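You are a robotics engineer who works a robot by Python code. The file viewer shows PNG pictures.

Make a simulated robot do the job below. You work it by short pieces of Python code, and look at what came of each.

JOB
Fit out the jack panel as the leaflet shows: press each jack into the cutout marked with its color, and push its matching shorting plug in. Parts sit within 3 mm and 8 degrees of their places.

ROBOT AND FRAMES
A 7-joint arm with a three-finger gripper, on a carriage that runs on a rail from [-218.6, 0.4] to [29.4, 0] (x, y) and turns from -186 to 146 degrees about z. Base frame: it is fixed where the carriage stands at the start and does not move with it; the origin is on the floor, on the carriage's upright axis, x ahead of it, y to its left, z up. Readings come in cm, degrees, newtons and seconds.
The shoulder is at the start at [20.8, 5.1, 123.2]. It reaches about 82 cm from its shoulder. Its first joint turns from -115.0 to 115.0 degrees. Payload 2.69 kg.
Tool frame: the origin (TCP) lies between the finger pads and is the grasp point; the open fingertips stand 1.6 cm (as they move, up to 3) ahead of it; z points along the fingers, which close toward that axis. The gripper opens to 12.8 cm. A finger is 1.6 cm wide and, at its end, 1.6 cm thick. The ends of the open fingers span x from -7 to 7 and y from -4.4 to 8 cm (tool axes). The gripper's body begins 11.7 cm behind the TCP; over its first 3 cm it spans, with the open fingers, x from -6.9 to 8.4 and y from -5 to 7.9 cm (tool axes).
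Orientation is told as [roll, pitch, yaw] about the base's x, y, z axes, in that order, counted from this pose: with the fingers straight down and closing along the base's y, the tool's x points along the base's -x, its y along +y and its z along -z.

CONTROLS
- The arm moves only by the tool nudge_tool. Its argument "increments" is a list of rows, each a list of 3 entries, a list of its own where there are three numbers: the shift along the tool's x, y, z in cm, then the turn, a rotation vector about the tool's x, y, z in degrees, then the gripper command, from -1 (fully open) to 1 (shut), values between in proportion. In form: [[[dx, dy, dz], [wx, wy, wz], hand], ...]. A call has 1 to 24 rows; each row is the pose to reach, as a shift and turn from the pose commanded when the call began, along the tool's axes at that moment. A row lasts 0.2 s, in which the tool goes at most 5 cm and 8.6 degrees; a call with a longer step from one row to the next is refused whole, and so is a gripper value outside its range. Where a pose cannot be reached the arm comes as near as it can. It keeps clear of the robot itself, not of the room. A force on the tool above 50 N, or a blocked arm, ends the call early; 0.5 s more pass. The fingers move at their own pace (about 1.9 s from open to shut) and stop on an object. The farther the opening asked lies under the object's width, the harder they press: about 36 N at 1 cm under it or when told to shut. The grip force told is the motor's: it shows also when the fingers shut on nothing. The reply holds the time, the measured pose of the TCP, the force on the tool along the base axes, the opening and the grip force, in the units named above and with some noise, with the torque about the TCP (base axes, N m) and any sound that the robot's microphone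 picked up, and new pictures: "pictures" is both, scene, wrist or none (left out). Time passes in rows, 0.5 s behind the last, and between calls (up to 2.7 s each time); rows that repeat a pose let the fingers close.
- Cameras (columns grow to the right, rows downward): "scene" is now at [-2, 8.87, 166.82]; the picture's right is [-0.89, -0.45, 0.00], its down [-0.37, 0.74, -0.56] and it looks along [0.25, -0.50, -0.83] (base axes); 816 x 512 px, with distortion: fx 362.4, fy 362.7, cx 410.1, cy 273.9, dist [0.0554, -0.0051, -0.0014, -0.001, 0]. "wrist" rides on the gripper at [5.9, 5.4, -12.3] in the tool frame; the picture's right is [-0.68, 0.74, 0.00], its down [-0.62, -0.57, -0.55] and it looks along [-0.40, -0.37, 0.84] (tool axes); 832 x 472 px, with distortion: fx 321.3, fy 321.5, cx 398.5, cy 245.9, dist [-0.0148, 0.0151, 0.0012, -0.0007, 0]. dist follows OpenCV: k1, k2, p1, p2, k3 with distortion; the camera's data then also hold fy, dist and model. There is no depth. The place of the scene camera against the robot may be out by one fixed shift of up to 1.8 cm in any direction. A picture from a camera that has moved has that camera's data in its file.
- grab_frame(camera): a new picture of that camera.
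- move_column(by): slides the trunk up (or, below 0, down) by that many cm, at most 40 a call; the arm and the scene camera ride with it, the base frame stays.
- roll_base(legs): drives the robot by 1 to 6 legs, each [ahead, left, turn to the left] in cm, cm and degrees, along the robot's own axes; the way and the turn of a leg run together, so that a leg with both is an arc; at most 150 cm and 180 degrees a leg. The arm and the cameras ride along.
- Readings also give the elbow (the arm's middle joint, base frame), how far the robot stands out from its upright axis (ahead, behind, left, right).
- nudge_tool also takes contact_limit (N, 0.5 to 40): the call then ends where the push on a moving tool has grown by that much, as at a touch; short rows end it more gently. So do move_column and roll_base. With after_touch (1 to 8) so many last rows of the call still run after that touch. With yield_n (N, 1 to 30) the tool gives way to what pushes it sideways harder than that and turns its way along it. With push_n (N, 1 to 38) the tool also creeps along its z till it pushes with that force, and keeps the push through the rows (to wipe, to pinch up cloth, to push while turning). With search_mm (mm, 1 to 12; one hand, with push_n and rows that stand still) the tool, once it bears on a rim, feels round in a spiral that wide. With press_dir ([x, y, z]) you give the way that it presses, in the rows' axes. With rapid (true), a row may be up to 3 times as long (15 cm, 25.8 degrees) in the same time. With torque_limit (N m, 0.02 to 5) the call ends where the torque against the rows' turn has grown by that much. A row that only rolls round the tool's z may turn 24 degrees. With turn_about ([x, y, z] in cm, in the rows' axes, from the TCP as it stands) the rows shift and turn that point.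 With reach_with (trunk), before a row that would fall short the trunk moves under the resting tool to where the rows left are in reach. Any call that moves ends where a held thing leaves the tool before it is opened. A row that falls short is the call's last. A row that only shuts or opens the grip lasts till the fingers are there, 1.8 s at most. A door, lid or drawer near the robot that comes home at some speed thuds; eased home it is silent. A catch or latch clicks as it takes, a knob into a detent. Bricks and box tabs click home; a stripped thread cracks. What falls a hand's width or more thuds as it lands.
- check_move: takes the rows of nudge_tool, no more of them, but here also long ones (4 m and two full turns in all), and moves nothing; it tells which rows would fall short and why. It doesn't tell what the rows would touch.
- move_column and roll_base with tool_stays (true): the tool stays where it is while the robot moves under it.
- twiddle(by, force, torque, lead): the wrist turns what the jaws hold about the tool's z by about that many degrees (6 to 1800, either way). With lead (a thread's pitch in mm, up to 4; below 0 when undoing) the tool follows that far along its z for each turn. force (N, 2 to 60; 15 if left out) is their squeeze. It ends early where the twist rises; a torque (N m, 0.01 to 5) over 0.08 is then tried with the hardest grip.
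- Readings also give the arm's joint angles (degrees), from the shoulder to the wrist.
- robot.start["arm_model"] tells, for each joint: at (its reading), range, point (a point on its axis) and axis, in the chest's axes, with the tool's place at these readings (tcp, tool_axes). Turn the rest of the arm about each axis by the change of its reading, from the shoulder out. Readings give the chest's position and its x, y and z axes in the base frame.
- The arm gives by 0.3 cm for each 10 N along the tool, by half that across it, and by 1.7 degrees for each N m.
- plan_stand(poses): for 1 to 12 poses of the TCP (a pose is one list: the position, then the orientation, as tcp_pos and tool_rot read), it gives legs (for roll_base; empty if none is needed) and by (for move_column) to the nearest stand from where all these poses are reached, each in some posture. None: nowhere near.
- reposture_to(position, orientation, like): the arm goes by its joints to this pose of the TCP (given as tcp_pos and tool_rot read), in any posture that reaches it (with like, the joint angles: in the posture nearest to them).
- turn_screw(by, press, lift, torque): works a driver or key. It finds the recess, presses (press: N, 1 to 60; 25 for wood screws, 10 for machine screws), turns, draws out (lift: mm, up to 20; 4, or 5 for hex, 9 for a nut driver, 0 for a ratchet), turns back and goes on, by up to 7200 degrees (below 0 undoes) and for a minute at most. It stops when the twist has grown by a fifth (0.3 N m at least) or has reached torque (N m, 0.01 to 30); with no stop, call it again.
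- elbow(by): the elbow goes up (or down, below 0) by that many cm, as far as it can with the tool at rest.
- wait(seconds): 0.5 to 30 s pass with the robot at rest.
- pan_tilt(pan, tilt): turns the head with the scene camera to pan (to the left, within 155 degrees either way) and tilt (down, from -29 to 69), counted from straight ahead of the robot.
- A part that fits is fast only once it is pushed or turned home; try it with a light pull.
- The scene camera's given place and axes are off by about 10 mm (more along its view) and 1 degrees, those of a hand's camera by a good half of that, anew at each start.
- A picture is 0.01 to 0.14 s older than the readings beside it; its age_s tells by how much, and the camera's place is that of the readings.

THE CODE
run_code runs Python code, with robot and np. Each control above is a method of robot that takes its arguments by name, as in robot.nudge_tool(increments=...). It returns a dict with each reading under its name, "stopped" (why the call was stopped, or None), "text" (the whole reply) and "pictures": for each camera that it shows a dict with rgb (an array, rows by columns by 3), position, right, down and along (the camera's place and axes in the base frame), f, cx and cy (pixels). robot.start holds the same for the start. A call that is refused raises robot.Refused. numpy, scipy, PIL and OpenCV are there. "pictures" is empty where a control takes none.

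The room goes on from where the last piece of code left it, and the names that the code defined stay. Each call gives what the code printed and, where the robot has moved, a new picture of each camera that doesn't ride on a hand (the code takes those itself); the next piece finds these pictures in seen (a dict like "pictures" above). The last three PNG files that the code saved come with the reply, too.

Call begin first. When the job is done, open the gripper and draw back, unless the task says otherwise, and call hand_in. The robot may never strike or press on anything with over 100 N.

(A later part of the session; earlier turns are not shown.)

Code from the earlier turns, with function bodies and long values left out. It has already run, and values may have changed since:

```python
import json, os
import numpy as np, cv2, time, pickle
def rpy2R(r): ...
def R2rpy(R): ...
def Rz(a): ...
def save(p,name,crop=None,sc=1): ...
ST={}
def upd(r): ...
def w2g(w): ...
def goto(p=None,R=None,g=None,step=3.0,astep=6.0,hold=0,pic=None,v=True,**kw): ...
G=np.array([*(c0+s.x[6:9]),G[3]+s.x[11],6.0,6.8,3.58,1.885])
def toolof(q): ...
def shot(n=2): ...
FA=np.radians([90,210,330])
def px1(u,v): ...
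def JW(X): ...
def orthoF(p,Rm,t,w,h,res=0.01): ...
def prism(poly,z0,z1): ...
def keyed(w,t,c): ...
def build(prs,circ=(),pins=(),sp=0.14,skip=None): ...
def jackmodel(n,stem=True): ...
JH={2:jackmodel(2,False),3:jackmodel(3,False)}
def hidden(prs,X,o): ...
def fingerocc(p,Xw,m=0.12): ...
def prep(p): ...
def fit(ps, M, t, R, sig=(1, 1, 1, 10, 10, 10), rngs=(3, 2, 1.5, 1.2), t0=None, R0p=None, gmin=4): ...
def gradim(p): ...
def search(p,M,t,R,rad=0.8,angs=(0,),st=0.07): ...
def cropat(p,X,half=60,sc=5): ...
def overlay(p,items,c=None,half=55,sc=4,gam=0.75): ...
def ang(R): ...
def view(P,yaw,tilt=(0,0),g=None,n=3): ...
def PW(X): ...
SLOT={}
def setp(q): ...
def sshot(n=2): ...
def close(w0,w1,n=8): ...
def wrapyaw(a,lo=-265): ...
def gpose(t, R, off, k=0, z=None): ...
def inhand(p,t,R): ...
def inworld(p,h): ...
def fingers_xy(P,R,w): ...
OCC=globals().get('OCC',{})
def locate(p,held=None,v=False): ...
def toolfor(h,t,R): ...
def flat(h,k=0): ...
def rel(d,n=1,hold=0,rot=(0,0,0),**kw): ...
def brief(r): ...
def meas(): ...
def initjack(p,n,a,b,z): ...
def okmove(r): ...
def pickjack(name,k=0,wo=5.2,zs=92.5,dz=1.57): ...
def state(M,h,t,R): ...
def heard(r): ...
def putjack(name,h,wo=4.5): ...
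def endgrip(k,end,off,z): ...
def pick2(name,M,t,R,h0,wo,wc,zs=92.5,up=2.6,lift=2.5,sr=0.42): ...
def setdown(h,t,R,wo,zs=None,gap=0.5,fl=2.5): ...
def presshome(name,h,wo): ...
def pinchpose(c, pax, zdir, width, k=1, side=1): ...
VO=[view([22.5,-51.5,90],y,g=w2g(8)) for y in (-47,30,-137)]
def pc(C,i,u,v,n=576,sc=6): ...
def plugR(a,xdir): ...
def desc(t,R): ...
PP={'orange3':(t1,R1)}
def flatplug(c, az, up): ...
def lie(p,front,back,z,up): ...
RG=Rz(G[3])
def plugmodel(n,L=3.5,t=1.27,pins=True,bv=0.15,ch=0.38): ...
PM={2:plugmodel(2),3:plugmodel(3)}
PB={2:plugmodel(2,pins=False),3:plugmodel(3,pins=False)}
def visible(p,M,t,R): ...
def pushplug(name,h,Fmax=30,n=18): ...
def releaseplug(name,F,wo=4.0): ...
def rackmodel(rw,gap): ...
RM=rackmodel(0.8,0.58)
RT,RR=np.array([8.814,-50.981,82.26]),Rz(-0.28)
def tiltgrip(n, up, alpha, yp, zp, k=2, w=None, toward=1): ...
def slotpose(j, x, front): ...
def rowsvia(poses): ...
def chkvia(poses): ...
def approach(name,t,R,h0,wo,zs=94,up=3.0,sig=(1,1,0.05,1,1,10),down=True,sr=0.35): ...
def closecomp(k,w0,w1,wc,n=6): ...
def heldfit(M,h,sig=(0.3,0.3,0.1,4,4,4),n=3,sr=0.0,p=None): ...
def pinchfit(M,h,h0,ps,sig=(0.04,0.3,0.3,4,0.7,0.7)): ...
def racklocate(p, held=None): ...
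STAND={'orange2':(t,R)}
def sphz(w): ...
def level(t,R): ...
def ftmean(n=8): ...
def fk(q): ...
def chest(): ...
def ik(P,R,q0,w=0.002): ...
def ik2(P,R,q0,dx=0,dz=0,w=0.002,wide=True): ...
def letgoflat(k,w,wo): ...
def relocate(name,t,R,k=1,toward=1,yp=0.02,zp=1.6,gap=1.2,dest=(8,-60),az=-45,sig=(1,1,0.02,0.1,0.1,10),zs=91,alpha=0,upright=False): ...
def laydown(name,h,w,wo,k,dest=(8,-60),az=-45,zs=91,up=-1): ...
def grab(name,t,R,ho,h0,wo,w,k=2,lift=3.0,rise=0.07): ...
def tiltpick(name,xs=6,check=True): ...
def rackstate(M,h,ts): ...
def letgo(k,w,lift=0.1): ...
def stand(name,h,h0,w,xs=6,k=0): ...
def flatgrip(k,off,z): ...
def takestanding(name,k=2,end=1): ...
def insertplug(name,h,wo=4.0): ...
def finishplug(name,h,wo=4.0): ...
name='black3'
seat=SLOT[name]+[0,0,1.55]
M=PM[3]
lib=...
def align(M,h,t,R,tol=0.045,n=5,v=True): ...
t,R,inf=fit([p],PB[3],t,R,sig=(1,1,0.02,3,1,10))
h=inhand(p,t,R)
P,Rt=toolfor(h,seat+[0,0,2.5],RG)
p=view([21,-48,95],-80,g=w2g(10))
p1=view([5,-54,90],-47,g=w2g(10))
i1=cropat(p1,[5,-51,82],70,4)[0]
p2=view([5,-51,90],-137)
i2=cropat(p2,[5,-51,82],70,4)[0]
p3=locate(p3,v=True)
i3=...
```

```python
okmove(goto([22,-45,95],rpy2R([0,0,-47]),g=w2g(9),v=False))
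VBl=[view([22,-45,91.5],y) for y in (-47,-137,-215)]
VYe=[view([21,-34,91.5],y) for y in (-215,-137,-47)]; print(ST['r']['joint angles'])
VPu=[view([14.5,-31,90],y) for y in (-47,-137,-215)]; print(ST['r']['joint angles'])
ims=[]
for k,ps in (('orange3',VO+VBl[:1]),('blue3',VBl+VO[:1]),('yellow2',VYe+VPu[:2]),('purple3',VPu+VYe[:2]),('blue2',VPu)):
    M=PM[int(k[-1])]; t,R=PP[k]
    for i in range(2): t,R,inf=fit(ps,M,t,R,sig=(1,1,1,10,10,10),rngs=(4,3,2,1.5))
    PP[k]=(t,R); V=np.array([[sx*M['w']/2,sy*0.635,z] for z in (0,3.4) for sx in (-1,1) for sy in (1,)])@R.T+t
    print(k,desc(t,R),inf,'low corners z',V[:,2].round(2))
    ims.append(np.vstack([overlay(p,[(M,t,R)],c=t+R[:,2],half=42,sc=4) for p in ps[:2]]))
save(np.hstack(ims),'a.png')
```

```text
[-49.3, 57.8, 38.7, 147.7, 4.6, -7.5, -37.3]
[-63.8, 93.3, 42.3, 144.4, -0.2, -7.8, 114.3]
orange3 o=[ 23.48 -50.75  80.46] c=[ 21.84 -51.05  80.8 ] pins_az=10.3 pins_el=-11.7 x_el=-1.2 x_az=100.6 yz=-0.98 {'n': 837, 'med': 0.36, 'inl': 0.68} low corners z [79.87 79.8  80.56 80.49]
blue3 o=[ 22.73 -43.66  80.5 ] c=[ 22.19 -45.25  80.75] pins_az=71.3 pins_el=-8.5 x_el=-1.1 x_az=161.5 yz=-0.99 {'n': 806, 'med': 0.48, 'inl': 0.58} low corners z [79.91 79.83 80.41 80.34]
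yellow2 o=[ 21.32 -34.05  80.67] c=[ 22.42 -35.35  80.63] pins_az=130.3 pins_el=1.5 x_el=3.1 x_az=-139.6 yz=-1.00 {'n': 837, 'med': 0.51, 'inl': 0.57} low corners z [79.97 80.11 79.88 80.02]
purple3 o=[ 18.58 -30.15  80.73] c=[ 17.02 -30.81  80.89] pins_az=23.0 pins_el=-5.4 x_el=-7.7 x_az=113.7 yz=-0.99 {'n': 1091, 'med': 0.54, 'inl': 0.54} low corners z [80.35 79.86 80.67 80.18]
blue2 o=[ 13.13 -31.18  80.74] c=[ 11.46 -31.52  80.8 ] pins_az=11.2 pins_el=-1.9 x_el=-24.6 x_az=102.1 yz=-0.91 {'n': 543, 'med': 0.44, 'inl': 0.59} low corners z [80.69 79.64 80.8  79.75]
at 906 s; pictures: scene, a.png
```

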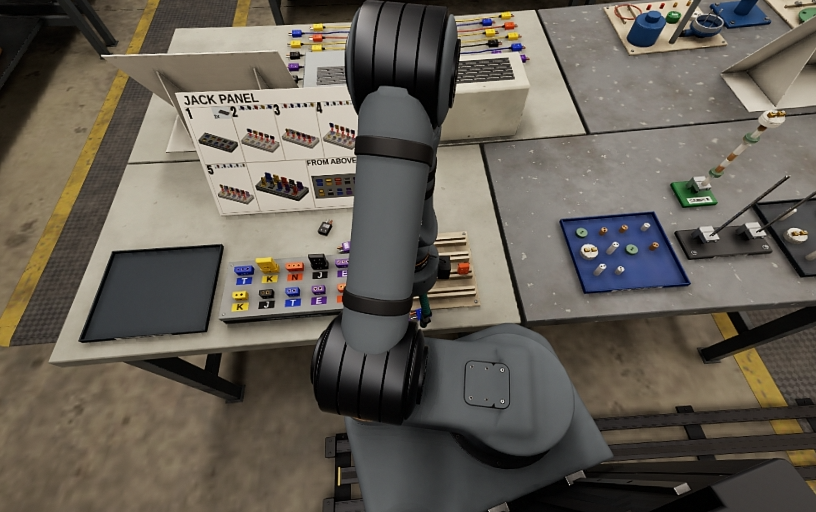

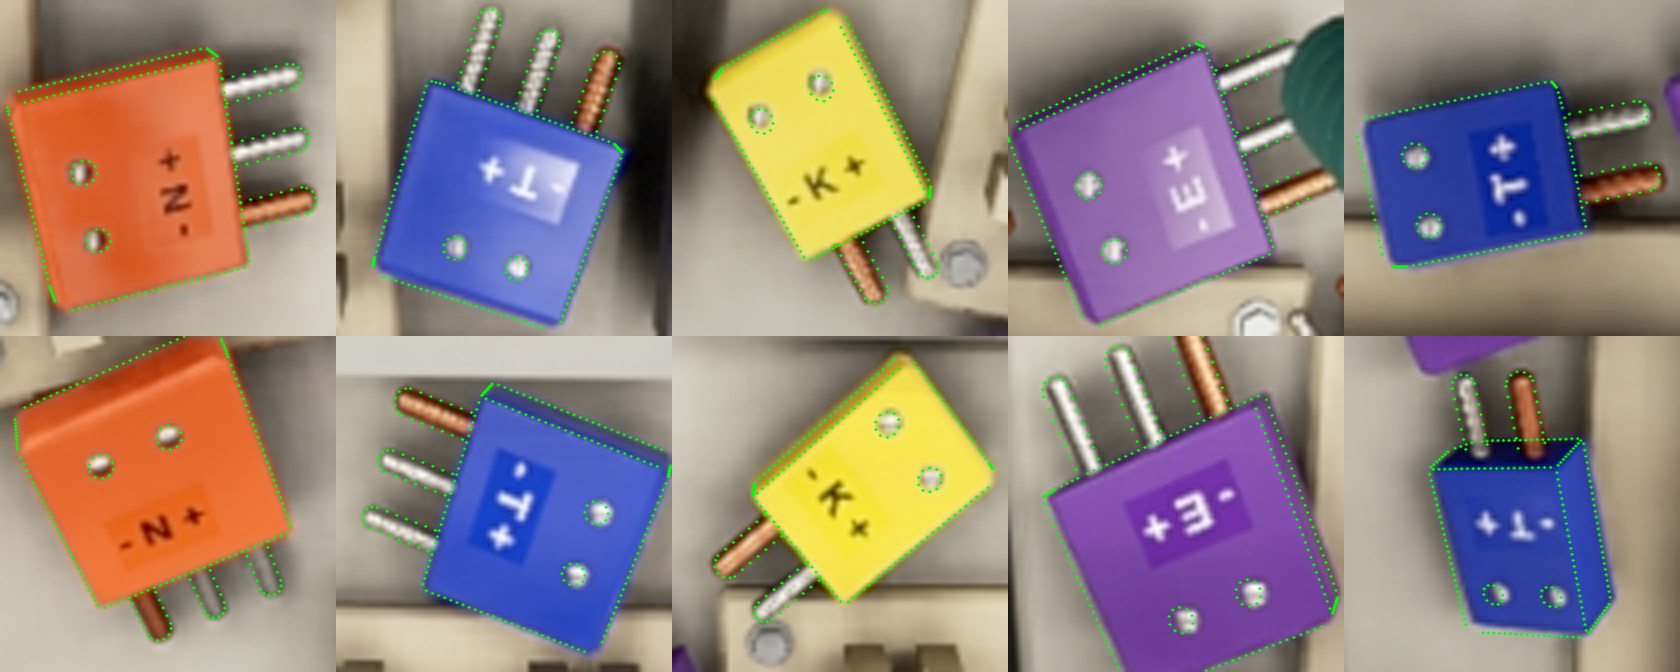

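```python
lib=r'''
def box(x0,x1,y0,y1,z0,z1): return prism([[x0,y0],[x1,y0],[x1,y1],[x0,y1]],z0,z1)
def obstacles(skip=()):
    O=[('table',box(-200,200,-200,-27,70,79.95),np.zeros(3),np.eye(3)),('panel',box(-16.5,16.5,-8.6,6.3,-4,0),G[:3],Rz(G[3])),('plate',box(-11.2,11.25,-2.9,18.4,-2.3,-1.72),RT,RR)]
    O+=[('rail',pr,RT,RR) for pr in RM['prs']]
    for bx,by in ((19.2,-33.7),(19.2,-53.0)): O.append(('bolt',box(bx-.45,bx+.45,by-.45,by+.45,80,80.85),np.zeros(3),np.eye(3)))
    for k,(t,R) in list(PP.items())+list(STAND.items()):
        if k in skip or 'p_'+k in OCC or (k in STAND and t is not STAND[k][0]): continue
        M=PM[int(k[-1])]; O.append((k,M['prs'][0],t,R)); O.append((k+'pins',box(-M['w']/2+0.45,M['w']/2-0.45,-0.24,0.24,-1.5,0),t,R))
    for k,(M,t,R) in OCC.items(): O.append((k,M['prs'][0],t,R))
    return O
def fingerpts(P,R,w):
    X=[]
    for k in range(3):
        u=np.array([np.cos(FA[k]),np.sin(FA[k]),0]); v=np.cross([0,0,1],u); zt=sphz(w)+0.46
        for s,rad,off in [(0,0.55,0),(0.25,0.8,0),(0.7,0.8,0),(1.4,0.8,0),(2.1,0.85,0),(2.6,1.0,0.15),(3.2,1.1,0.2),(4,1.1,0.25),(5,1.15,0.3),(6.5,1.3,0.5)]:
            for a in np.linspace(0,2*np.pi,16,endpoint=False): X.append(u*(w/2+0.8+off)+rad*(np.cos(a)*u+np.sin(a)*v)+[0,0,zt-s])
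    return np.array(X)@R.T+P
def clear(P,R,w,skip=(),top=4):
    X=fingerpts(P,R,w); out={}
    for nm,pr,t,Rr in obstacles(skip):
        d=(((X-t)@Rr)@pr['N'].T-pr['D']).max(1).min(); out[nm]=min(out.get(nm,9),round(float(d),2))
    return sorted(out.items(),key=lambda a:a[1])[:top]
'''
open('lib21.py','w').write(lib); exec(lib)
for nm in ('orange3','purple3','blue2','yellow2','blue3'):
    t,R=PP[nm]; n=int(nm[-1]); res=[]
    for toward in (1,-1):
        for al in (0,10,20,30,40):
            for zp in (0.8,1.2,1.6,2.0,2.4,2.8):
                for yp in (0.05,0.2,0.35):
                    w=tiltgrip(n,-1,al,yp,zp,1,toward=toward)[1]; wo=w+0.9
                    P,Rt=toolfor(tiltgrip(n,-1,al,yp,zp,1,w=wo,toward=toward)[0],t,R); c=clear(P,Rt,wo,(nm,),3)
                    sc_=min(d+(0.15 if o in('table','plate') else 0) for o,d in c); res.append((round(sc_-0.4*yp-0.04*abs(zp-1.6)-al*0.002,2),toward,al,zp,yp,c))
    res.sort(key=lambda a:-a[0]); print(nm); [print('  ',r_) for r_ in res[:3]]
```

```text
orange3
   (0.33, 1, 10, 2.0, 0.35, [('plate', 0.4), ('blue3', 0.51), ('purple2', 0.6)])
   (0.3, 1, 30, 2.0, 0.05, [('plate', 0.25), ('table', 0.29), ('rail', 0.42)])
   (0.29, -1, 20, 2.0, 0.05, [('table', 0.22), ('plate', 0.23), ('blue3', 0.39)])
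purple3
   (0.23, 1, 10, 2.4, 0.2, [('table', 0.26), ('rail', 0.36), ('plate', 0.47)])
   (0.23, 1, 20, 2.0, 0.35, [('table', 0.32), ('bolt', 0.43), ('plate', 0.53)])
   (0.21, 1, 0, 2.4, 0.2, [('table', 0.17), ('rail', 0.35), ('bolt', 0.43)])
blue2
   (-0.49, -1, 0, 1.6, 0.35, [('table', -0.5), ('plate', 0.3), ('rail', 0.58)])
   (-0.49, -1, 0, 2.4, 0.35, [('table', -0.47), ('plate', 0.24), ('rail', 0.42)])
   (-0.5, 1, 0, 2.8, 0.35, [('table', -0.46), ('purple3', -0.29), ('rail', 0.34)])
yellow2
   (-0.25, -1, 10, 0.8, 0.05, [('plate', -0.24), ('panel', -0.18), ('rail', -0.11)])
   (-0.27, -1, 20, 0.8, 0.05, [('plate', -0.28), ('rail', -0.18), ('table', 0.01)])
   (-0.29, -1, 20, 1.2, 0.05, [('plate', -0.27), ('panel', -0.21), ('rail', -0.09)])
blue3
   (-0.43, 1, 10, 2.8, 0.05, [('panel', -0.34), ('rail', -0.25), ('plate', -0.11)])
   (-0.43, 1, 20, 2.4, 0.05, [('panel', -0.34), ('rail', -0.34), ('plate', -0.26)])
   (-0.44, 1, 30, 2.4, 0.05, [('rail', -0.33), ('panel', -0.3), ('plate', -0.29)])
at 906 s; pictures: none, as the robot has not moved
```

```python
okmove(goto(np.r_[ST['p'][:2],95],v=False)); okmove(goto([20,-48,95],rpy2R([0,0,-100]),v=False)); okmove(goto([21,-50,94],rpy2R([0,0,0]),v=False))
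h,w,wo=relocate('orange3',*PP['orange3'],k=1,alpha=18,zp=2.0,yp=0.18,gap=0.95,zs=92); laydown('orange3',h,w,wo,1,zs=90)
```

```text
orange3 o=[ 23.58 -50.72  80.47] c=[ 21.94 -51.02  80.81] pins_az=10.1 pins_el=-11.7 x_el=-1.2 x_az=100.4 yz=-0.98 {'n': 188, 'med': 0.22, 'inl': 0.91}
  free off [ 0.017 -0.05  -0.025] o=[ 23.51 -50.69  80.5 ] c=[ 21.87 -50.98  80.84] pins_az=10.2 pins_el=-11.7 x_el=-1.1 x_az=100.4 yz=-0.98 {'n': 183, 'med': 0.23, 'inl': 0.85}
  closed 4.4 34.8 [-0.14, 0.02, -0.07]
  pinch d [ 0.    0.12 -0.01] [ 0.4  0.3 -0.4] {'n': 153, 'med': 0.23, 'inl': 0.88}
   o=[ 23.56 -50.76  83.41] c=[ 21.92 -51.04  83.76] pins_az=9.8 pins_el=-12.0 x_el=-0.7 x_az=100.0 yz=-0.98 4.4
  laid True o=[  9.14 -61.24  80.49] c=[  7.94 -60.03  80.49] pins_az=-45.3 pins_el=0.1 x_el=0.3 x_az=44.7 yz=-1.00
  open 5.28 [-0.36, 0.12, 0.01]
   o=[  9.18 -61.14  80.64] c=[  7.98 -59.93  80.64] pins_az=-45.2 pins_el=0.0 x_el=-0.0 x_az=44.8 yz=-1.00 {'n': 186, 'med': 0.23, 'inl': 0.85}
at 936 s; pictures: scene, a.png, b.png, c.png
```

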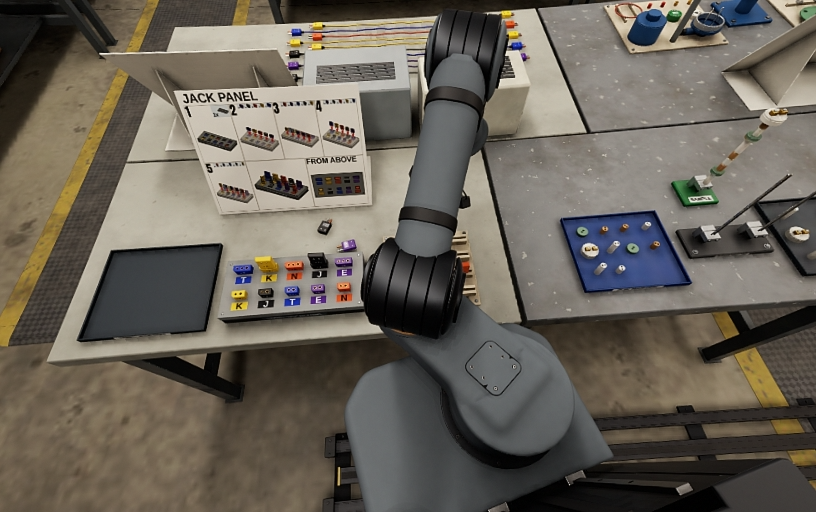

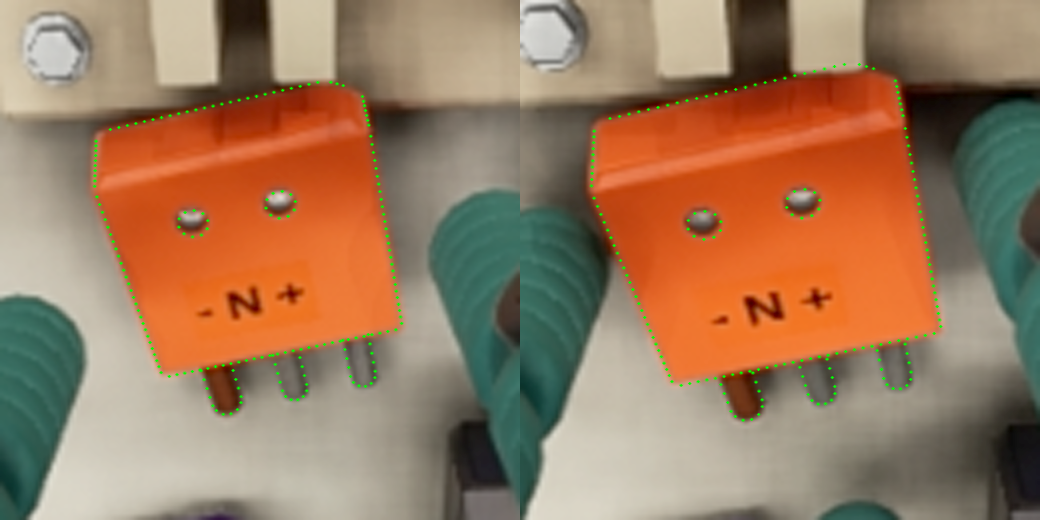

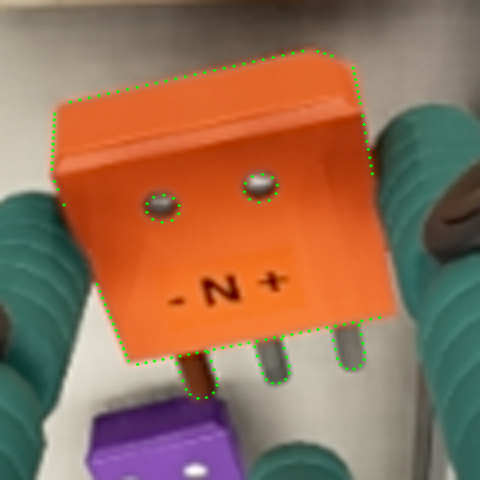

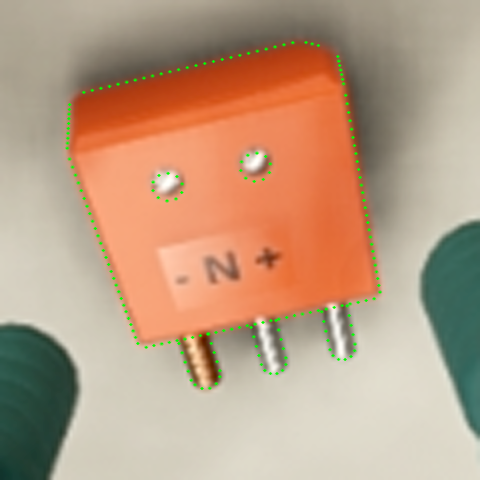

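```python
h,h0,w=tiltpick('orange3'); stand('orange3',h,h0,w)
```

```text
(10, 'every row is in reach')
orange3 o=[  9.21 -61.25  80.63] c=[  8.01 -60.05  80.63] pins_az=-44.9 pins_el=0.0 x_el=-0.0 x_az=45.1 yz=-1.00 {'n': 148, 'med': 0.23, 'inl': 0.85}
  touched off [ 0.01   0.021 -0.14 ] o=[  9.25 -61.17  80.61] c=[  8.05 -59.97  80.61] pins_az=-44.9 pins_el=0.0 x_el=0.0 x_az=45.1 yz=-1.00 {'n': 187, 'med': 0.23, 'inl': 0.86}
[-29.7, 88.6, 82.9, 88.6, 67.4, 64.8, -97.2]
  closed 4.23 35.1 [0.23, -0.07, 2.5]
  pinch d [-0.1   0.16 -0.06] [-0.9 -0.4 -0.3] {'n': 149, 'med': 0.2, 'inl': 0.96}
   o=[  9.13 -61.41  83.53] c=[  7.92 -60.22  83.5 ] pins_az=-44.7 pins_el=1.1 x_el=0.4 x_az=45.3 yz=-1.00 4.23
[9.0, 5.8, 76.0, 51.8, -34.4, 107.0, 56.2]
  pinch d [ 0.04  0.19 -0.05] [-1.2 -0.2 -0. ] {'n': 153, 'med': 0.19, 'inl': 0.9}
   o=[  6.19 -50.88  84.42] c=[  6.18 -50.87  86.12] pins_az=-39.0 pins_el=-89.6 x_el=0.3 x_az=0.0 yz=-0.00 {'n': 416, 'med': 0.23, 'inl': 0.96, 'd': [0.04, 0.04, 0.01]}
  slot [-0.031 -0.048  1.821] [-0.012  0.007  0.011] True
  stands o=[  6.05 -50.92  82.24] c=[  6.07 -50.96  83.94] pins_az=110.2 pins_el=-88.4 x_el=-0.6 x_az=-0.4 yz=0.03 {'n': 171, 'med': 0.13, 'inl': 0.84}
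at 986 s; pictures: scene, b.png, a.png
```

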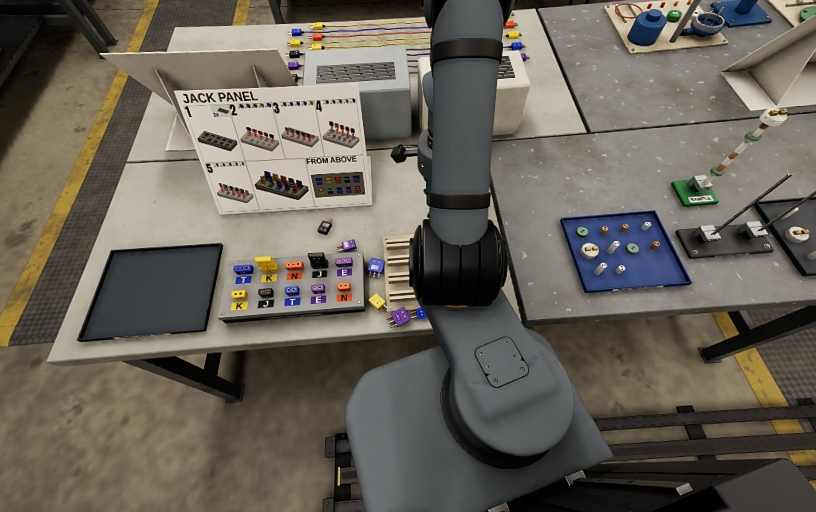

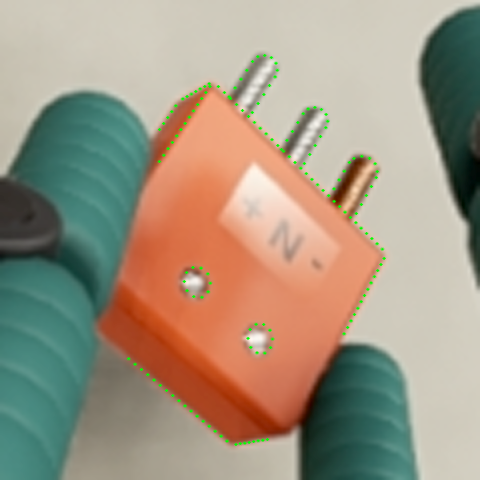

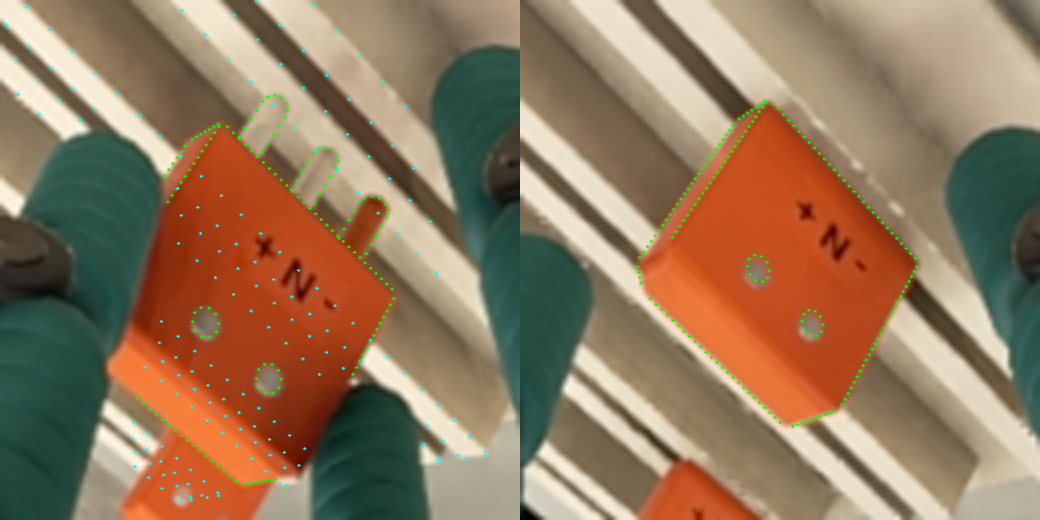

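```python
lib=r'''
def mforce(): return np.array(upd(robot.wait(seconds=0.8))['mean force'])
def nullside(tol=0.9,n=6):
    log=[]
    for i in range(n):
        F=mforce(); log.append(F.round(1).tolist())
        if np.linalg.norm(F[:2])<tol: break
        rel(np.r_[np.clip(F[:2]*0.014,-0.12,0.12)+0.015*np.sign(F[:2])*(np.abs(F[:2])>tol),0],1,0)
    print('  side',log); return F
def takestanding(name,k=2,end=1,off=None):
    n=int(name[-1]); t,R=STAND[name]; M=PB[n]; z=82.27; sig=(1,1,0.02,0.1,0.1,3)
    j=int(round((t[1]-RT[1])/5)); ts,Rs=slotpose(j,t[0],1); t=np.r_[ts[:2],z]; R=Rs
    h0=flatgrip(k,0.40 if off is None else off,3.85) if n==3 else endgrip(k,end,0.44 if off is None else off,3.85); wo=4.4 if n==3 else 3.6; wc=1.0 if n==3 else 0.5
    P,Rt=toolfor(h0,t,R); okmove(goto(np.r_[P[:2],94],Rt,g=w2g(wo),v=False)); okmove(goto(P+[0,0,3.2],Rt,step=1.5,hold=2,v=False)); p=setp(racklocate(shot(3),(M,(Rt.T@(t-P-[0,0,3.2]),Rt.T@R))))
    t,R,_=search(p,M,t,R,rad=0.28); t,R,inf=fit([p],M,t,R,sig=sig); print(name,t,round(ang(R),1),inf); ims=[overlay(p,[(M,t,R)],c=t+[0,0,2],half=65,sc=4)]; save(ims[0],'a.png'); assert inf['inl']>0.6
    t=np.r_[t[0],ts[1]+np.clip(t[1]-ts[1],-0.04,0.04),z]; R=Rs; P,Rt=toolfor(h0,t,R); okmove(goto(P,Rt,step=0.5,hold=2,contact_limit=4,v=False))
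    p=setp(racklocate(shot(2),(M,h0))); d=P-ST['p']; print('  off',d)
    if np.abs(d[:2]).max()>0.06: rel(d*0.7,1,1)
    r=close(wo-0.4,(1.75 if n==3 else 1.3),4); nullside(); r=close(wc,wc,1); print('  closed',r['grip_width'],r['grip_force']); nullside()
    p=racklocate(shot(2),(M,h0)); hz=toolof(p)[0][2]-z; setp(p)
    r=rel([0,0,2.0],14,1,contact_limit=4); print('  lift',bool(r['stopped']),r.get('mean force',r['ft_force']))
    if r['stopped']: ST['h']=(np.r_[h0[0][:2],hz],h0[1]); raise RuntimeError('binds')
    okmove(rel([0,0,1.5],2,1)); p=sshot(3); h=(np.r_[h0[0][:2],hz],h0[1])
    t,R,_=search(p,M,*inworld(p,h),rad=0.28,angs=range(-6,7,3)); tf,Rf,inf2=fit([p],M,t,R,sig=(1,1,1,0.3,0.3,10))
    t,R,inf=fit([p],M,t,R,sig=(1,1,0.02,0.3,0.3,10)); h=inhand(p,t,R); print('  inhand',h[0],R2rpy(h[1]),inf,'free dz %.2f'%(tf[2]-t[2]),ST['r']['grip_width']); ims.append(overlay(p,[(M,t,R)],c=t+[0,0,2],half=65,sc=4))
    save(np.hstack(ims),'a.png'); ST['h']=flat(h); assert inf['inl']>0.65
    okmove(goto(np.r_[ST['p'][:2],96],step=1.5,v=False)); return flat(h)
'''
open('lib22.py','w').write(lib); exec(lib)
src=open('lib19.py').read(); src=src[src.index('def insertplug'):].replace("okmove(goto(P,Rt,step=1,hold=2,v=False))","okmove(goto(P,Rt,step=0.5,hold=2,v=False,contact_limit=4))"); open('lib23.py','w').write(src); exec(src)
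h=takestanding('orange3')
```

```text
orange3 [  6.034 -51.042  82.266] -0.6 {'n': 152, 'med': 0.14, 'inl': 0.92}
  off [ 0.127  0.119 -0.005]
  side [[-0.3, 0.3, -0.1]]
  closed 2.04 33.1
  side [[0.5, 0.1, 0.3]]
  lift False [0.1, 0.6, -0.8]
  inhand [ 0.278 -0.295  3.84 ] [   0.207    0.003 -121.3  ] {'n': 70, 'med': 0.19, 'inl': 0.9} free dz -0.15 2.04
at 1001 s; pictures: scene, a.png
```

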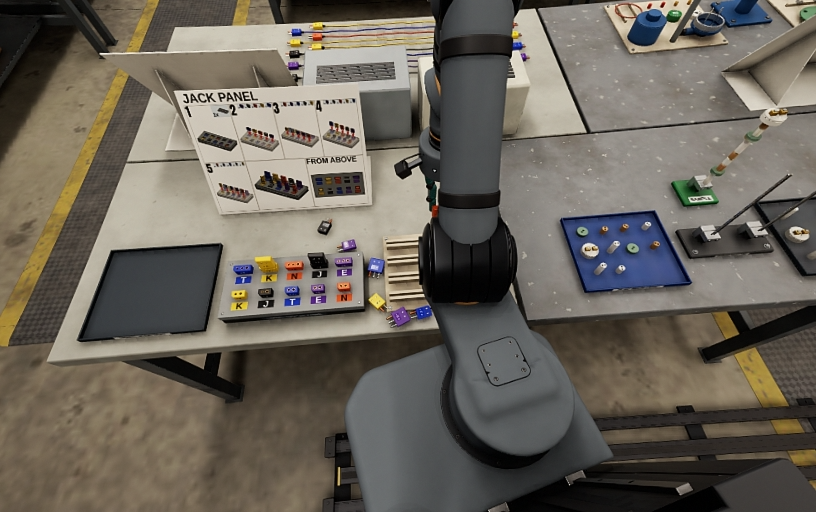

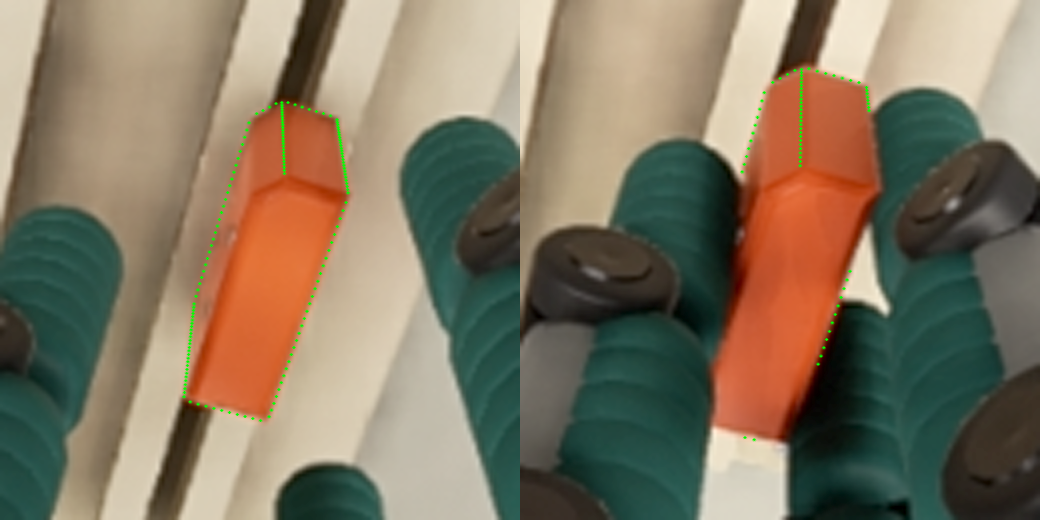

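```python
P,Rt=toolfor(h,SLOT['orange3']+[0,0,1.5],RG); c=clear(P,Rt,3.6,('orange3',)); print(c); assert c[0][1]>0.3
insertplug('orange3',h,wo=3.6)
```

```text
[('j_orange3', 0.81), ('p_yellow3', 0.91), ('p_black3', 0.91), ('j_black3', 1.06)]
  refit [ 0.009 -0.021  0.002] -120.0 {'n': 69, 'med': 0.14, 'inl': 0.91}
  aligned [ 0.086  0.045 -0.017 -0.229  0.272  0.086] 121
  in [-0.051  0.002  1.191] None True
Traceback (most recent call last):
  File "code87", line 2, in <module>
    insertplug('orange3',h,wo=3.6)
    ~~~~~~~~~~^^^^^^^^^^^^^^^^^^^^
RuntimeError: on the rim
at 1012 s; pictures: scene, b.png
```

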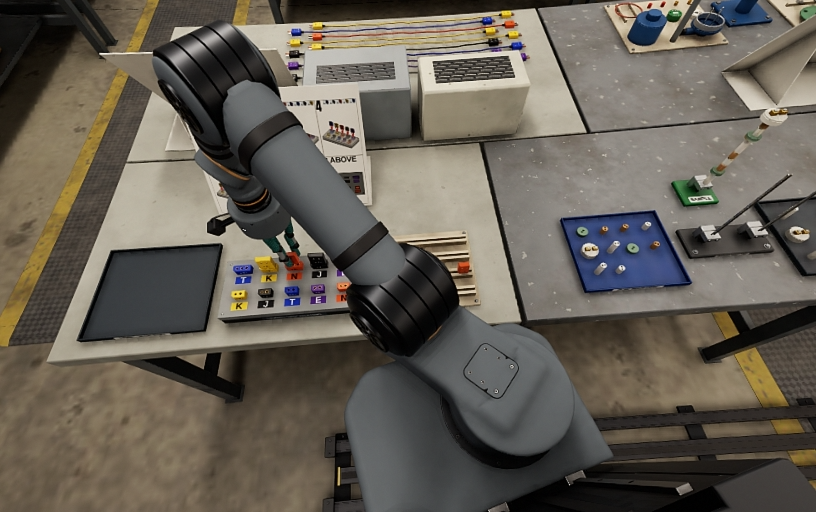

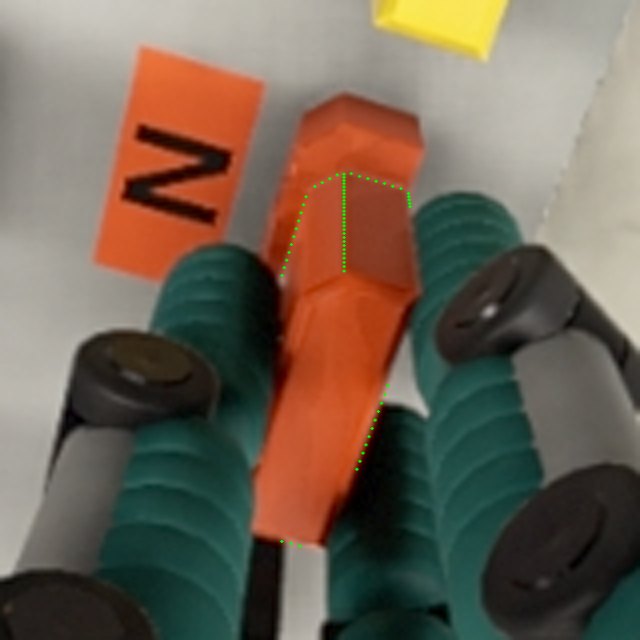

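```python
lib=r'''
def feel(name,h):
    M=PM[int(name[-1])]; seat=SLOT[name]+[0,0,1.55]; F=mforce(); log=[]
    for i in range(9):
        lat=np.clip(F[:2]*0.012*(np.abs(F[:2])>0.9),-0.05,0.05)
        r=rel([lat[0],lat[1],-0.2 if F[2]<6 else 0],2,2,contact_limit=10); p,e=state(M,h,seat,RG); F=np.array(r.get('mean force',r['ft_force'])); log.append(f'{e[:3].round(2)}{F.round(0)}')
        if e[2]<0.95: break
    print('  feel',' '.join(log)); 
    if e[2]>=0.95:
        save(overlay(p,[(M,*inworld(p,h))],c=seat+[0,0,2],half=80,sc=4),'b.png'); raise RuntimeError('on the rim')
def insertplug(name,h,wo=3.6,bias=(-0.04,0,0)):
    n=int(name[-1]); M=PM[n]; seat=SLOT[name]+[0,0,1.55]
    P,Rt=toolfor(h,seat-[0,0,0.05],RG); c=clear(P,Rt,wo,(name,)); print('  ',c[:2]); assert c[0][1]>0.25
    P,Rt=toolfor(h,seat+[0,0,2.3],RG); okmove(goto(np.r_[P[:2],96],Rt,v=False)); okmove(goto(P,Rt,step=0.5,hold=2,v=False,contact_limit=4))
    p=setp(locate(shot(3),(M,h))); t,R,inf=fit([p],PB[n],*inworld(p,h),sig=(1,1,0.02,0.2,0.2,10)); h2=flat(inhand(p,t,R)); print('  refit',h2[0]-h[0],round(R2rpy(h2[1])[2],1),inf)
    if inf['inl']>0.7 and np.abs(h2[0]-h[0]).max()<0.12: h=((h[0]+h2[0])/2,h2[1])
    ST['h']=h; p,e=align(M,h,seat+[0,0,1.75]+np.array(bias),RG,v=False); print('  aligned',e,p['loc']['n'])
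    rel([0,0,-0.35],4,1,contact_limit=6); feel(name,h); finishplug(name,h,wo)
'''
open('lib24.py','w').write(lib); exec(lib)
h=ST['h']; feel('orange3',h); finishplug('orange3',h,3.6)
```

```text
feel [-0.05 -0.    1.16][-3.  0.  3.] [-0.06  0.    1.  ][-1.  1.  4.] [-0.07 -0.    0.8 ][-2.  0.  3.]
  push 0.60/4N 0.45/8N 0.15/8N -0.04/8N*snap -0.05/14N -0.04/19N -0.04/23N [-2.22  0.35 22.96]
  plug [-0.074  0.017 -0.091] -0.5 {'n': 152, 'med': 0.11, 'inl': 0.95} ['heard: snap']
at 1027 s; pictures: scene, b.png
```

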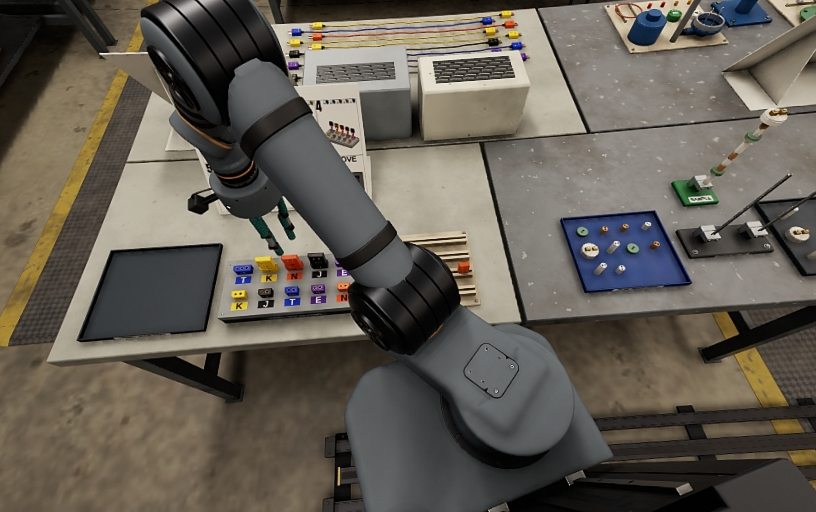

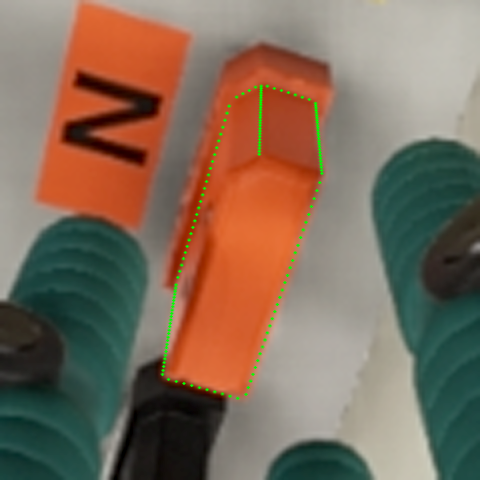

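```python
okmove(goto([24,-40,97],rpy2R([0,0,-80]),v=False))
t,R=PP['purple3']; ho,_=tiltgrip(3,-1,14,0.22,2.2,0,w=5.3); P,Rt=toolfor(ho,t,R); print(clear(P,Rt,5.3,('purple3',)),Rt[:,2]); c=chkvia([(np.r_[P[:2],91],Rt),(P,Rt)]); print(c)
assert 'every row' in c[1]
h,w,wo=relocate('purple3',t,R,k=0,alpha=14,zp=2.2,yp=0.22,gap=0.9,zs=91); laydown('purple3',h,w,wo,0,zs=91)
```

```text
[('table', 0.24), ('bolt', 0.37), ('rail', 0.44), ('plate', 0.45)] [ 0.189 -0.062 -0.98 ]
(3, 'every row is in reach')
purple3 o=[ 18.54 -30.19  80.72] c=[ 16.98 -30.85  80.88] pins_az=22.7 pins_el=-5.4 x_el=-7.7 x_az=113.5 yz=-0.99 {'n': 180, 'med': 0.38, 'inl': 0.67}
  free off [-0.158 -0.085 -0.045] o=[ 18.58 -30.3   80.71] c=[ 17.02 -30.95  80.87] pins_az=22.6 pins_el=-5.4 x_el=-7.7 x_az=113.3 yz=-0.99 {'n': 157, 'med': 0.25, 'inl': 0.73}
  closed 4.24 35.0 [0.01, 0.02, 0.05]
  pinch d [-0.07 -0.01 -0.15] [-2.4  0.1 -0.3] {'n': 153, 'med': 0.15, 'inl': 0.84}
   o=[ 18.68 -30.35  83.81] c=[ 17.12 -31.01  83.9 ] pins_az=23.0 pins_el=-2.8 x_el=-7.6 x_az=113.4 yz=-0.99 4.24
  laid True o=[  9.27 -61.29  80.63] c=[  8.07 -60.09  80.64] pins_az=-44.9 pins_el=-0.1 x_el=-0.1 x_az=45.1 yz=-1.00
  open 5.31 [0.09, -0.04, -0.27]
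   o=[  9.37 -61.24  80.62] c=[  8.17 -60.04  80.62] pins_az=-45.0 pins_el=0.0 x_el=0.0 x_az=45.0 yz=-1.00 {'n': 194, 'med': 0.35, 'inl': 0.75}
at 1063 s; pictures: scene, a.png, b.png, c.png
```

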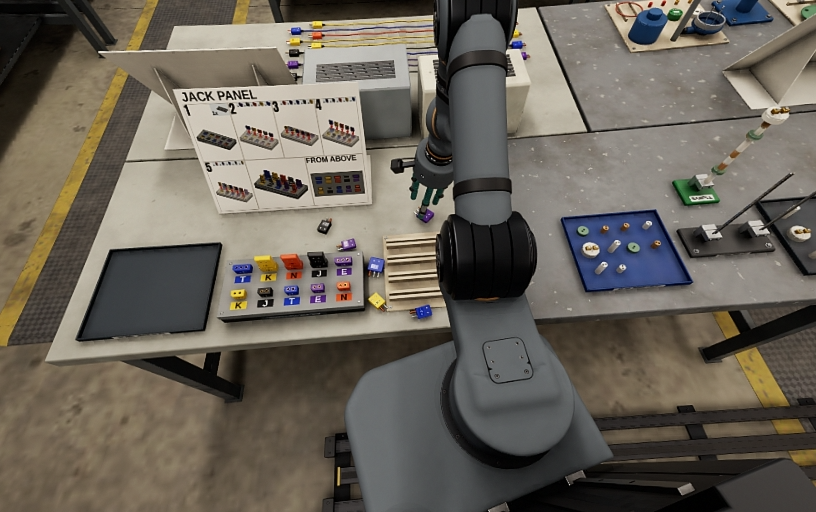

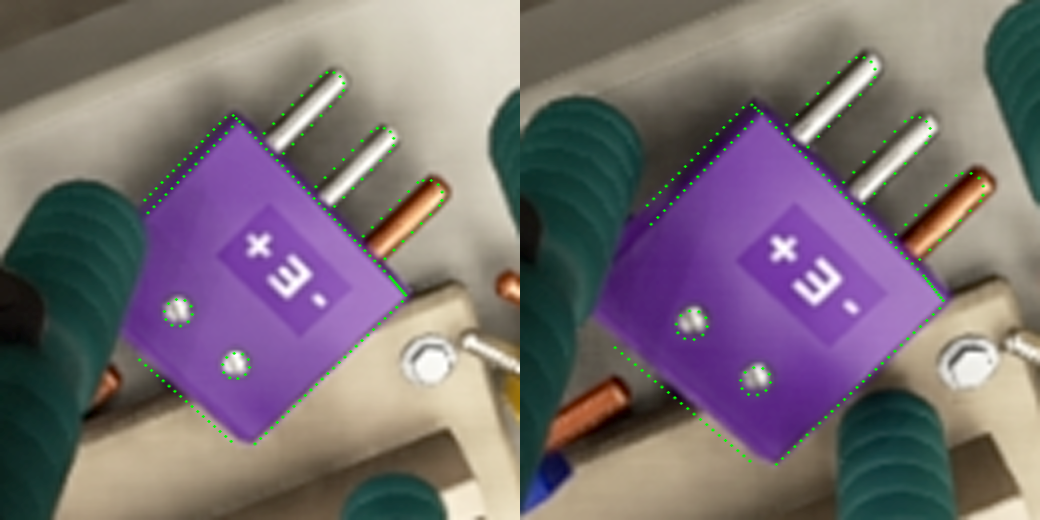

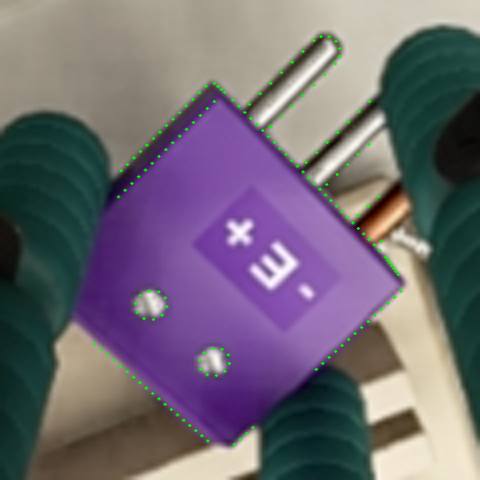

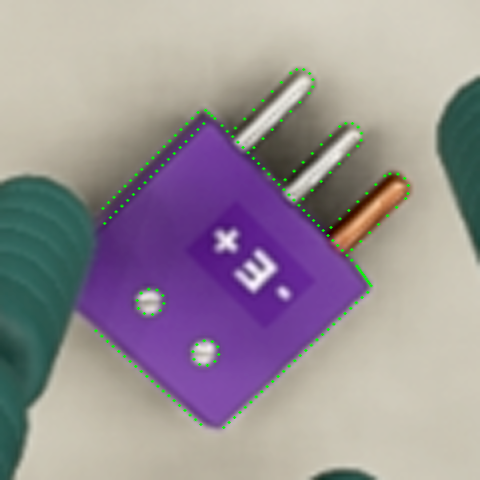

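```python
h,h0,w=tiltpick('purple3'); stand('purple3',h,h0,w); os.replace('a.png','c.png'); h=takestanding('purple3')
```

```text
(10, 'every row is in reach')
purple3 o=[  9.34 -61.36  80.62] c=[  8.15 -60.15  80.62] pins_az=-45.2 pins_el=0.0 x_el=0.0 x_az=44.8 yz=-1.00 {'n': 151, 'med': 0.19, 'inl': 0.91}
  touched off [ 0.04   0.012 -0.112] o=[  9.41 -61.32  80.59] c=[  8.21 -60.12  80.59] pins_az=-45.0 pins_el=0.1 x_el=0.1 x_az=45.0 yz=-1.00 {'n': 183, 'med': 0.24, 'inl': 0.85}
[-3.3, 58.4, 79.8, 109.0, 82.8, 66.1, -118.4]
  closed 4.23 35.6 [0.19, -0.2, 3.21]
  pinch d [-0.09  0.14 -0.08] [-0.5 -0.6 -0.3] {'n': 147, 'med': 0.21, 'inl': 0.96}
   o=[  9.32 -61.45  83.47] c=[  8.12 -60.25  83.45] pins_az=-45.1 pins_el=0.7 x_el=-0.0 x_az=44.9 yz=-1.00 4.23
[13.6, -0.5, 73.5, 55.7, -32.4, 104.4, 58.9]
  pinch d [ 0.03  0.17 -0.07] [-1.1 -0.4  0. ] {'n': 154, 'med': 0.16, 'inl': 0.9}
   o=[  5.96 -50.79  84.57] c=[  5.96 -50.76  86.27] pins_az=-106.9 pins_el=-89.2 x_el=-0.2 x_az=-0.1 yz=-0.01 {'n': 420, 'med': 0.22, 'inl': 0.99, 'd': [0.02, 0.02, -0.0]}
  slot [ 0.025 -0.022  1.704] [0.027 0.015 1.364] True
Traceback (most recent call last):
  File "code90", line 1, in <module>
    h,h0,w=tiltpick('purple3'); stand('purple3',h,h0,w); os.replace('a.png','c.png'); h=takestanding('purple3')
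                                ~~~~~^^^^^^^^^^^^^^^^^^
RuntimeError: not in slot
at 1099 s; pictures: scene, a.png, b.png
```

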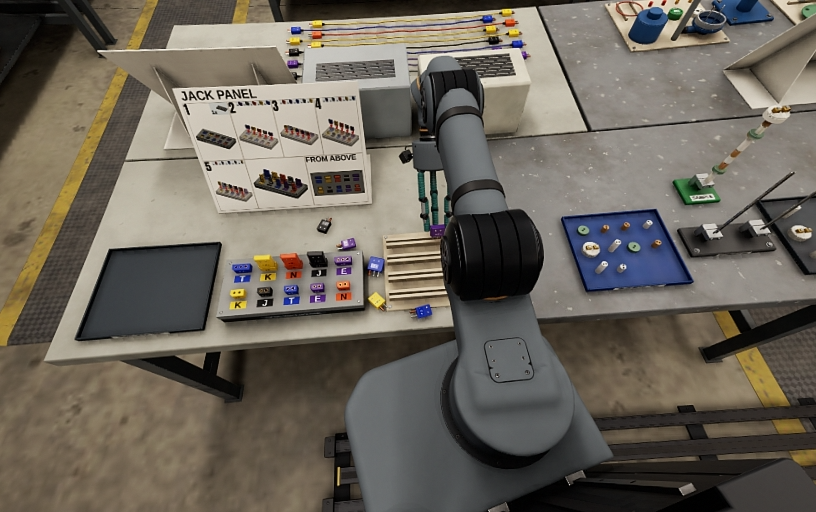

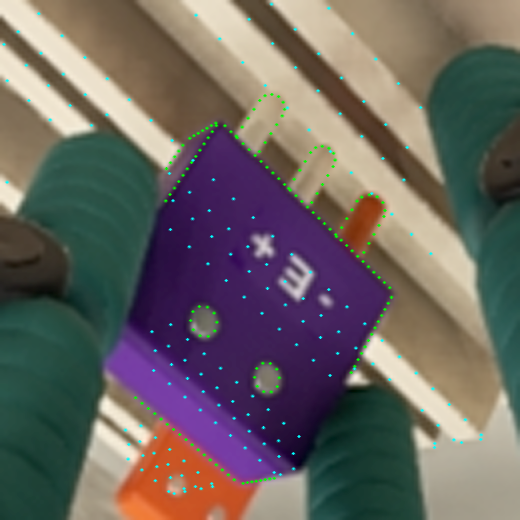

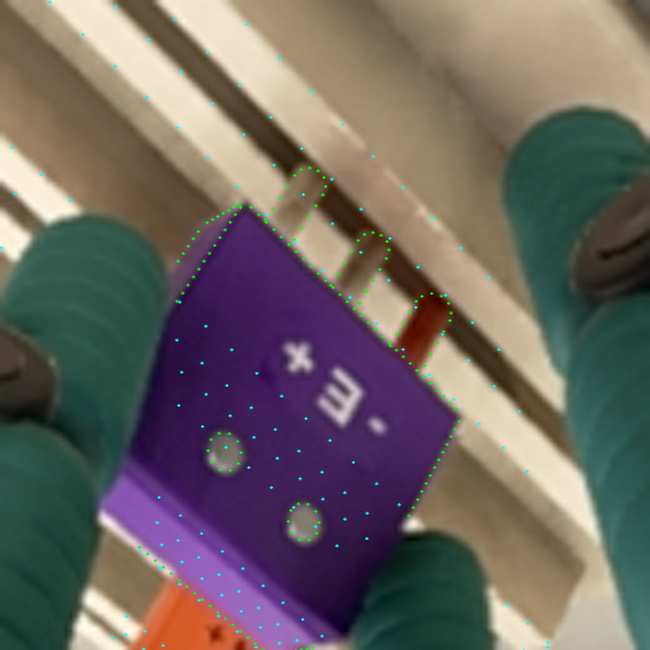

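```python
lib=r'''
def slotfeel(M,h,ts):
    log=[]; F=np.zeros(3)
    for i in range(16):
        lat=np.clip(F[1]*0.03,-0.06,0.06) if abs(F[1])>0.6 else 0
        r=rel([0,lat,-0.15 if F[2]<3 else -0.03],2,2,contact_limit=6); F=np.array(r.get('mean force',r['ft_force'])); p,e,t,R=rackstate(M,h,ts); log.append(f'{e[1:].round(2)}{F[1:].round(1)}')
        if e[2]<1.1: break
    print('  feel',' '.join(log))
    if e[2]<1.1:
        r=rel([0,0,-e[2]-0.25],14,1,contact_limit=3.5); p,e,t,R=rackstate(M,h,ts); print('  down',e,bool(r['stopped']))
    return p,e,t,R
def standend(name,M,h,w,ts,Rs,k,i1=None):
    n=int(name[-1]); p,e,t,R=rackstate(M,h,ts)
    if e[2]>0.35: p,e,t,R=slotfeel(M,h,ts)
    if e[2]>0.35:
        save(overlay(p,[(M,t,R),(RM,RT,RR)],c=t,half=65,sc=5),'b.png'); raise RuntimeError('not in slot')
    letgo(k,w); p=setp(racklocate(shot(3))); t,R,inf=fit([p],PB[n],np.r_[t[0],ts[1:]],Rs,sig=(0.5,0.1,0.03,2,2,4)); print('  stands',desc(t,R),inf); STAND[name]=(t,R)
    i2=overlay(p,[(PB[n],t,R)],c=t+[0,0,1.5],half=65,sc=4); save(i2 if i1 is None else np.hstack([i1,i2]),'c.png'); assert inf['inl']>0.6
    okmove(goto(ST['p']+[0,0,5],v=False)); okmove(goto([t[0],t[1]-1,95],rpy2R([0,0,-150]),astep=4,v=False))
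def stand(name,h,h0,w,xs=6,k=0):
    n=int(name[-1]); M=PM[n]; h0=(h0[0]+h0[1]@np.array([-0.12,0,0]),h0[1])
    ts,Rs=slotpose(0,xs,1); P2,Rt2=toolfor(h,ts,Rs)
    okmove(goto(ST['p']+[0,0,5],v=False)); okmove(goto(P2+[0,0,6],Rt2,astep=4,v=False))
    okmove(goto(P2+[0,0,2.2],Rt2,step=0.5,hold=2,v=False,contact_limit=4)); p=setp(racklocate(shot(3),(M,h)))
    h,inf=pinchfit(M,h,h0,[p]); ST['h']=h; t,R=inworld(p,h); i1=overlay(p,[(M,t,R)],c=t+[0,0,0.8],half=65,sc=4); save(i1,'c.png')
    assert inf['inl']>0.55 and R[2,2]>0.997
    P2,Rt2=toolfor(h,ts,Rs); okmove(goto(P2+[0,0.03,1.8],Rt2,step=0.3,hold=1,v=False,contact_limit=4))
    for i in range(3):
        p,e,t,R=rackstate(M,h,ts)
        if abs(e[1]-0.03)<0.05 or i==2: break
        rel([0,-(e[1]-0.03)*0.7,0],1,1)
    r=rel([0,0,-e[2]-0.25],20,1,contact_limit=3); print('  slot',e,bool(r['stopped']))
    standend(name,M,h,w,ts,Rs,k,i1)
'''
open('lib25.py','w').write(lib); exec(lib)
M=PM[3]; ts,Rs=slotpose(0,6,1); p=setp(racklocate(shot(3),(M,h))); h,inf=pinchfit(M,h,(h0[0]+h0[1]@np.array([-0.12,0,0]),h0[1]),[p])
standend('purple3',M,h,w,ts,Rs,0)
```

```text
pinch d [ 0.05  0.14 -0.04] [-1.2 -0.3  0.1] {'n': 151, 'med': 0.26, 'inl': 0.8}
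  feel [0.   1.29][2.3 0.4] [-0.05  1.12][ 0.6 -0.6] [-0.03  1.  ][ 0.1 -0.4]
  down [0.037 0.013 0.019] True
  stands o=[  6.02 -50.9   82.25] c=[  6.04 -50.95  83.95] pins_az=111.9 pins_el=-88.2 x_el=-0.7 x_az=0.2 yz=0.03 {'n': 172, 'med': 0.12, 'inl': 0.87}
at 1119 s; pictures: scene, c.png
```

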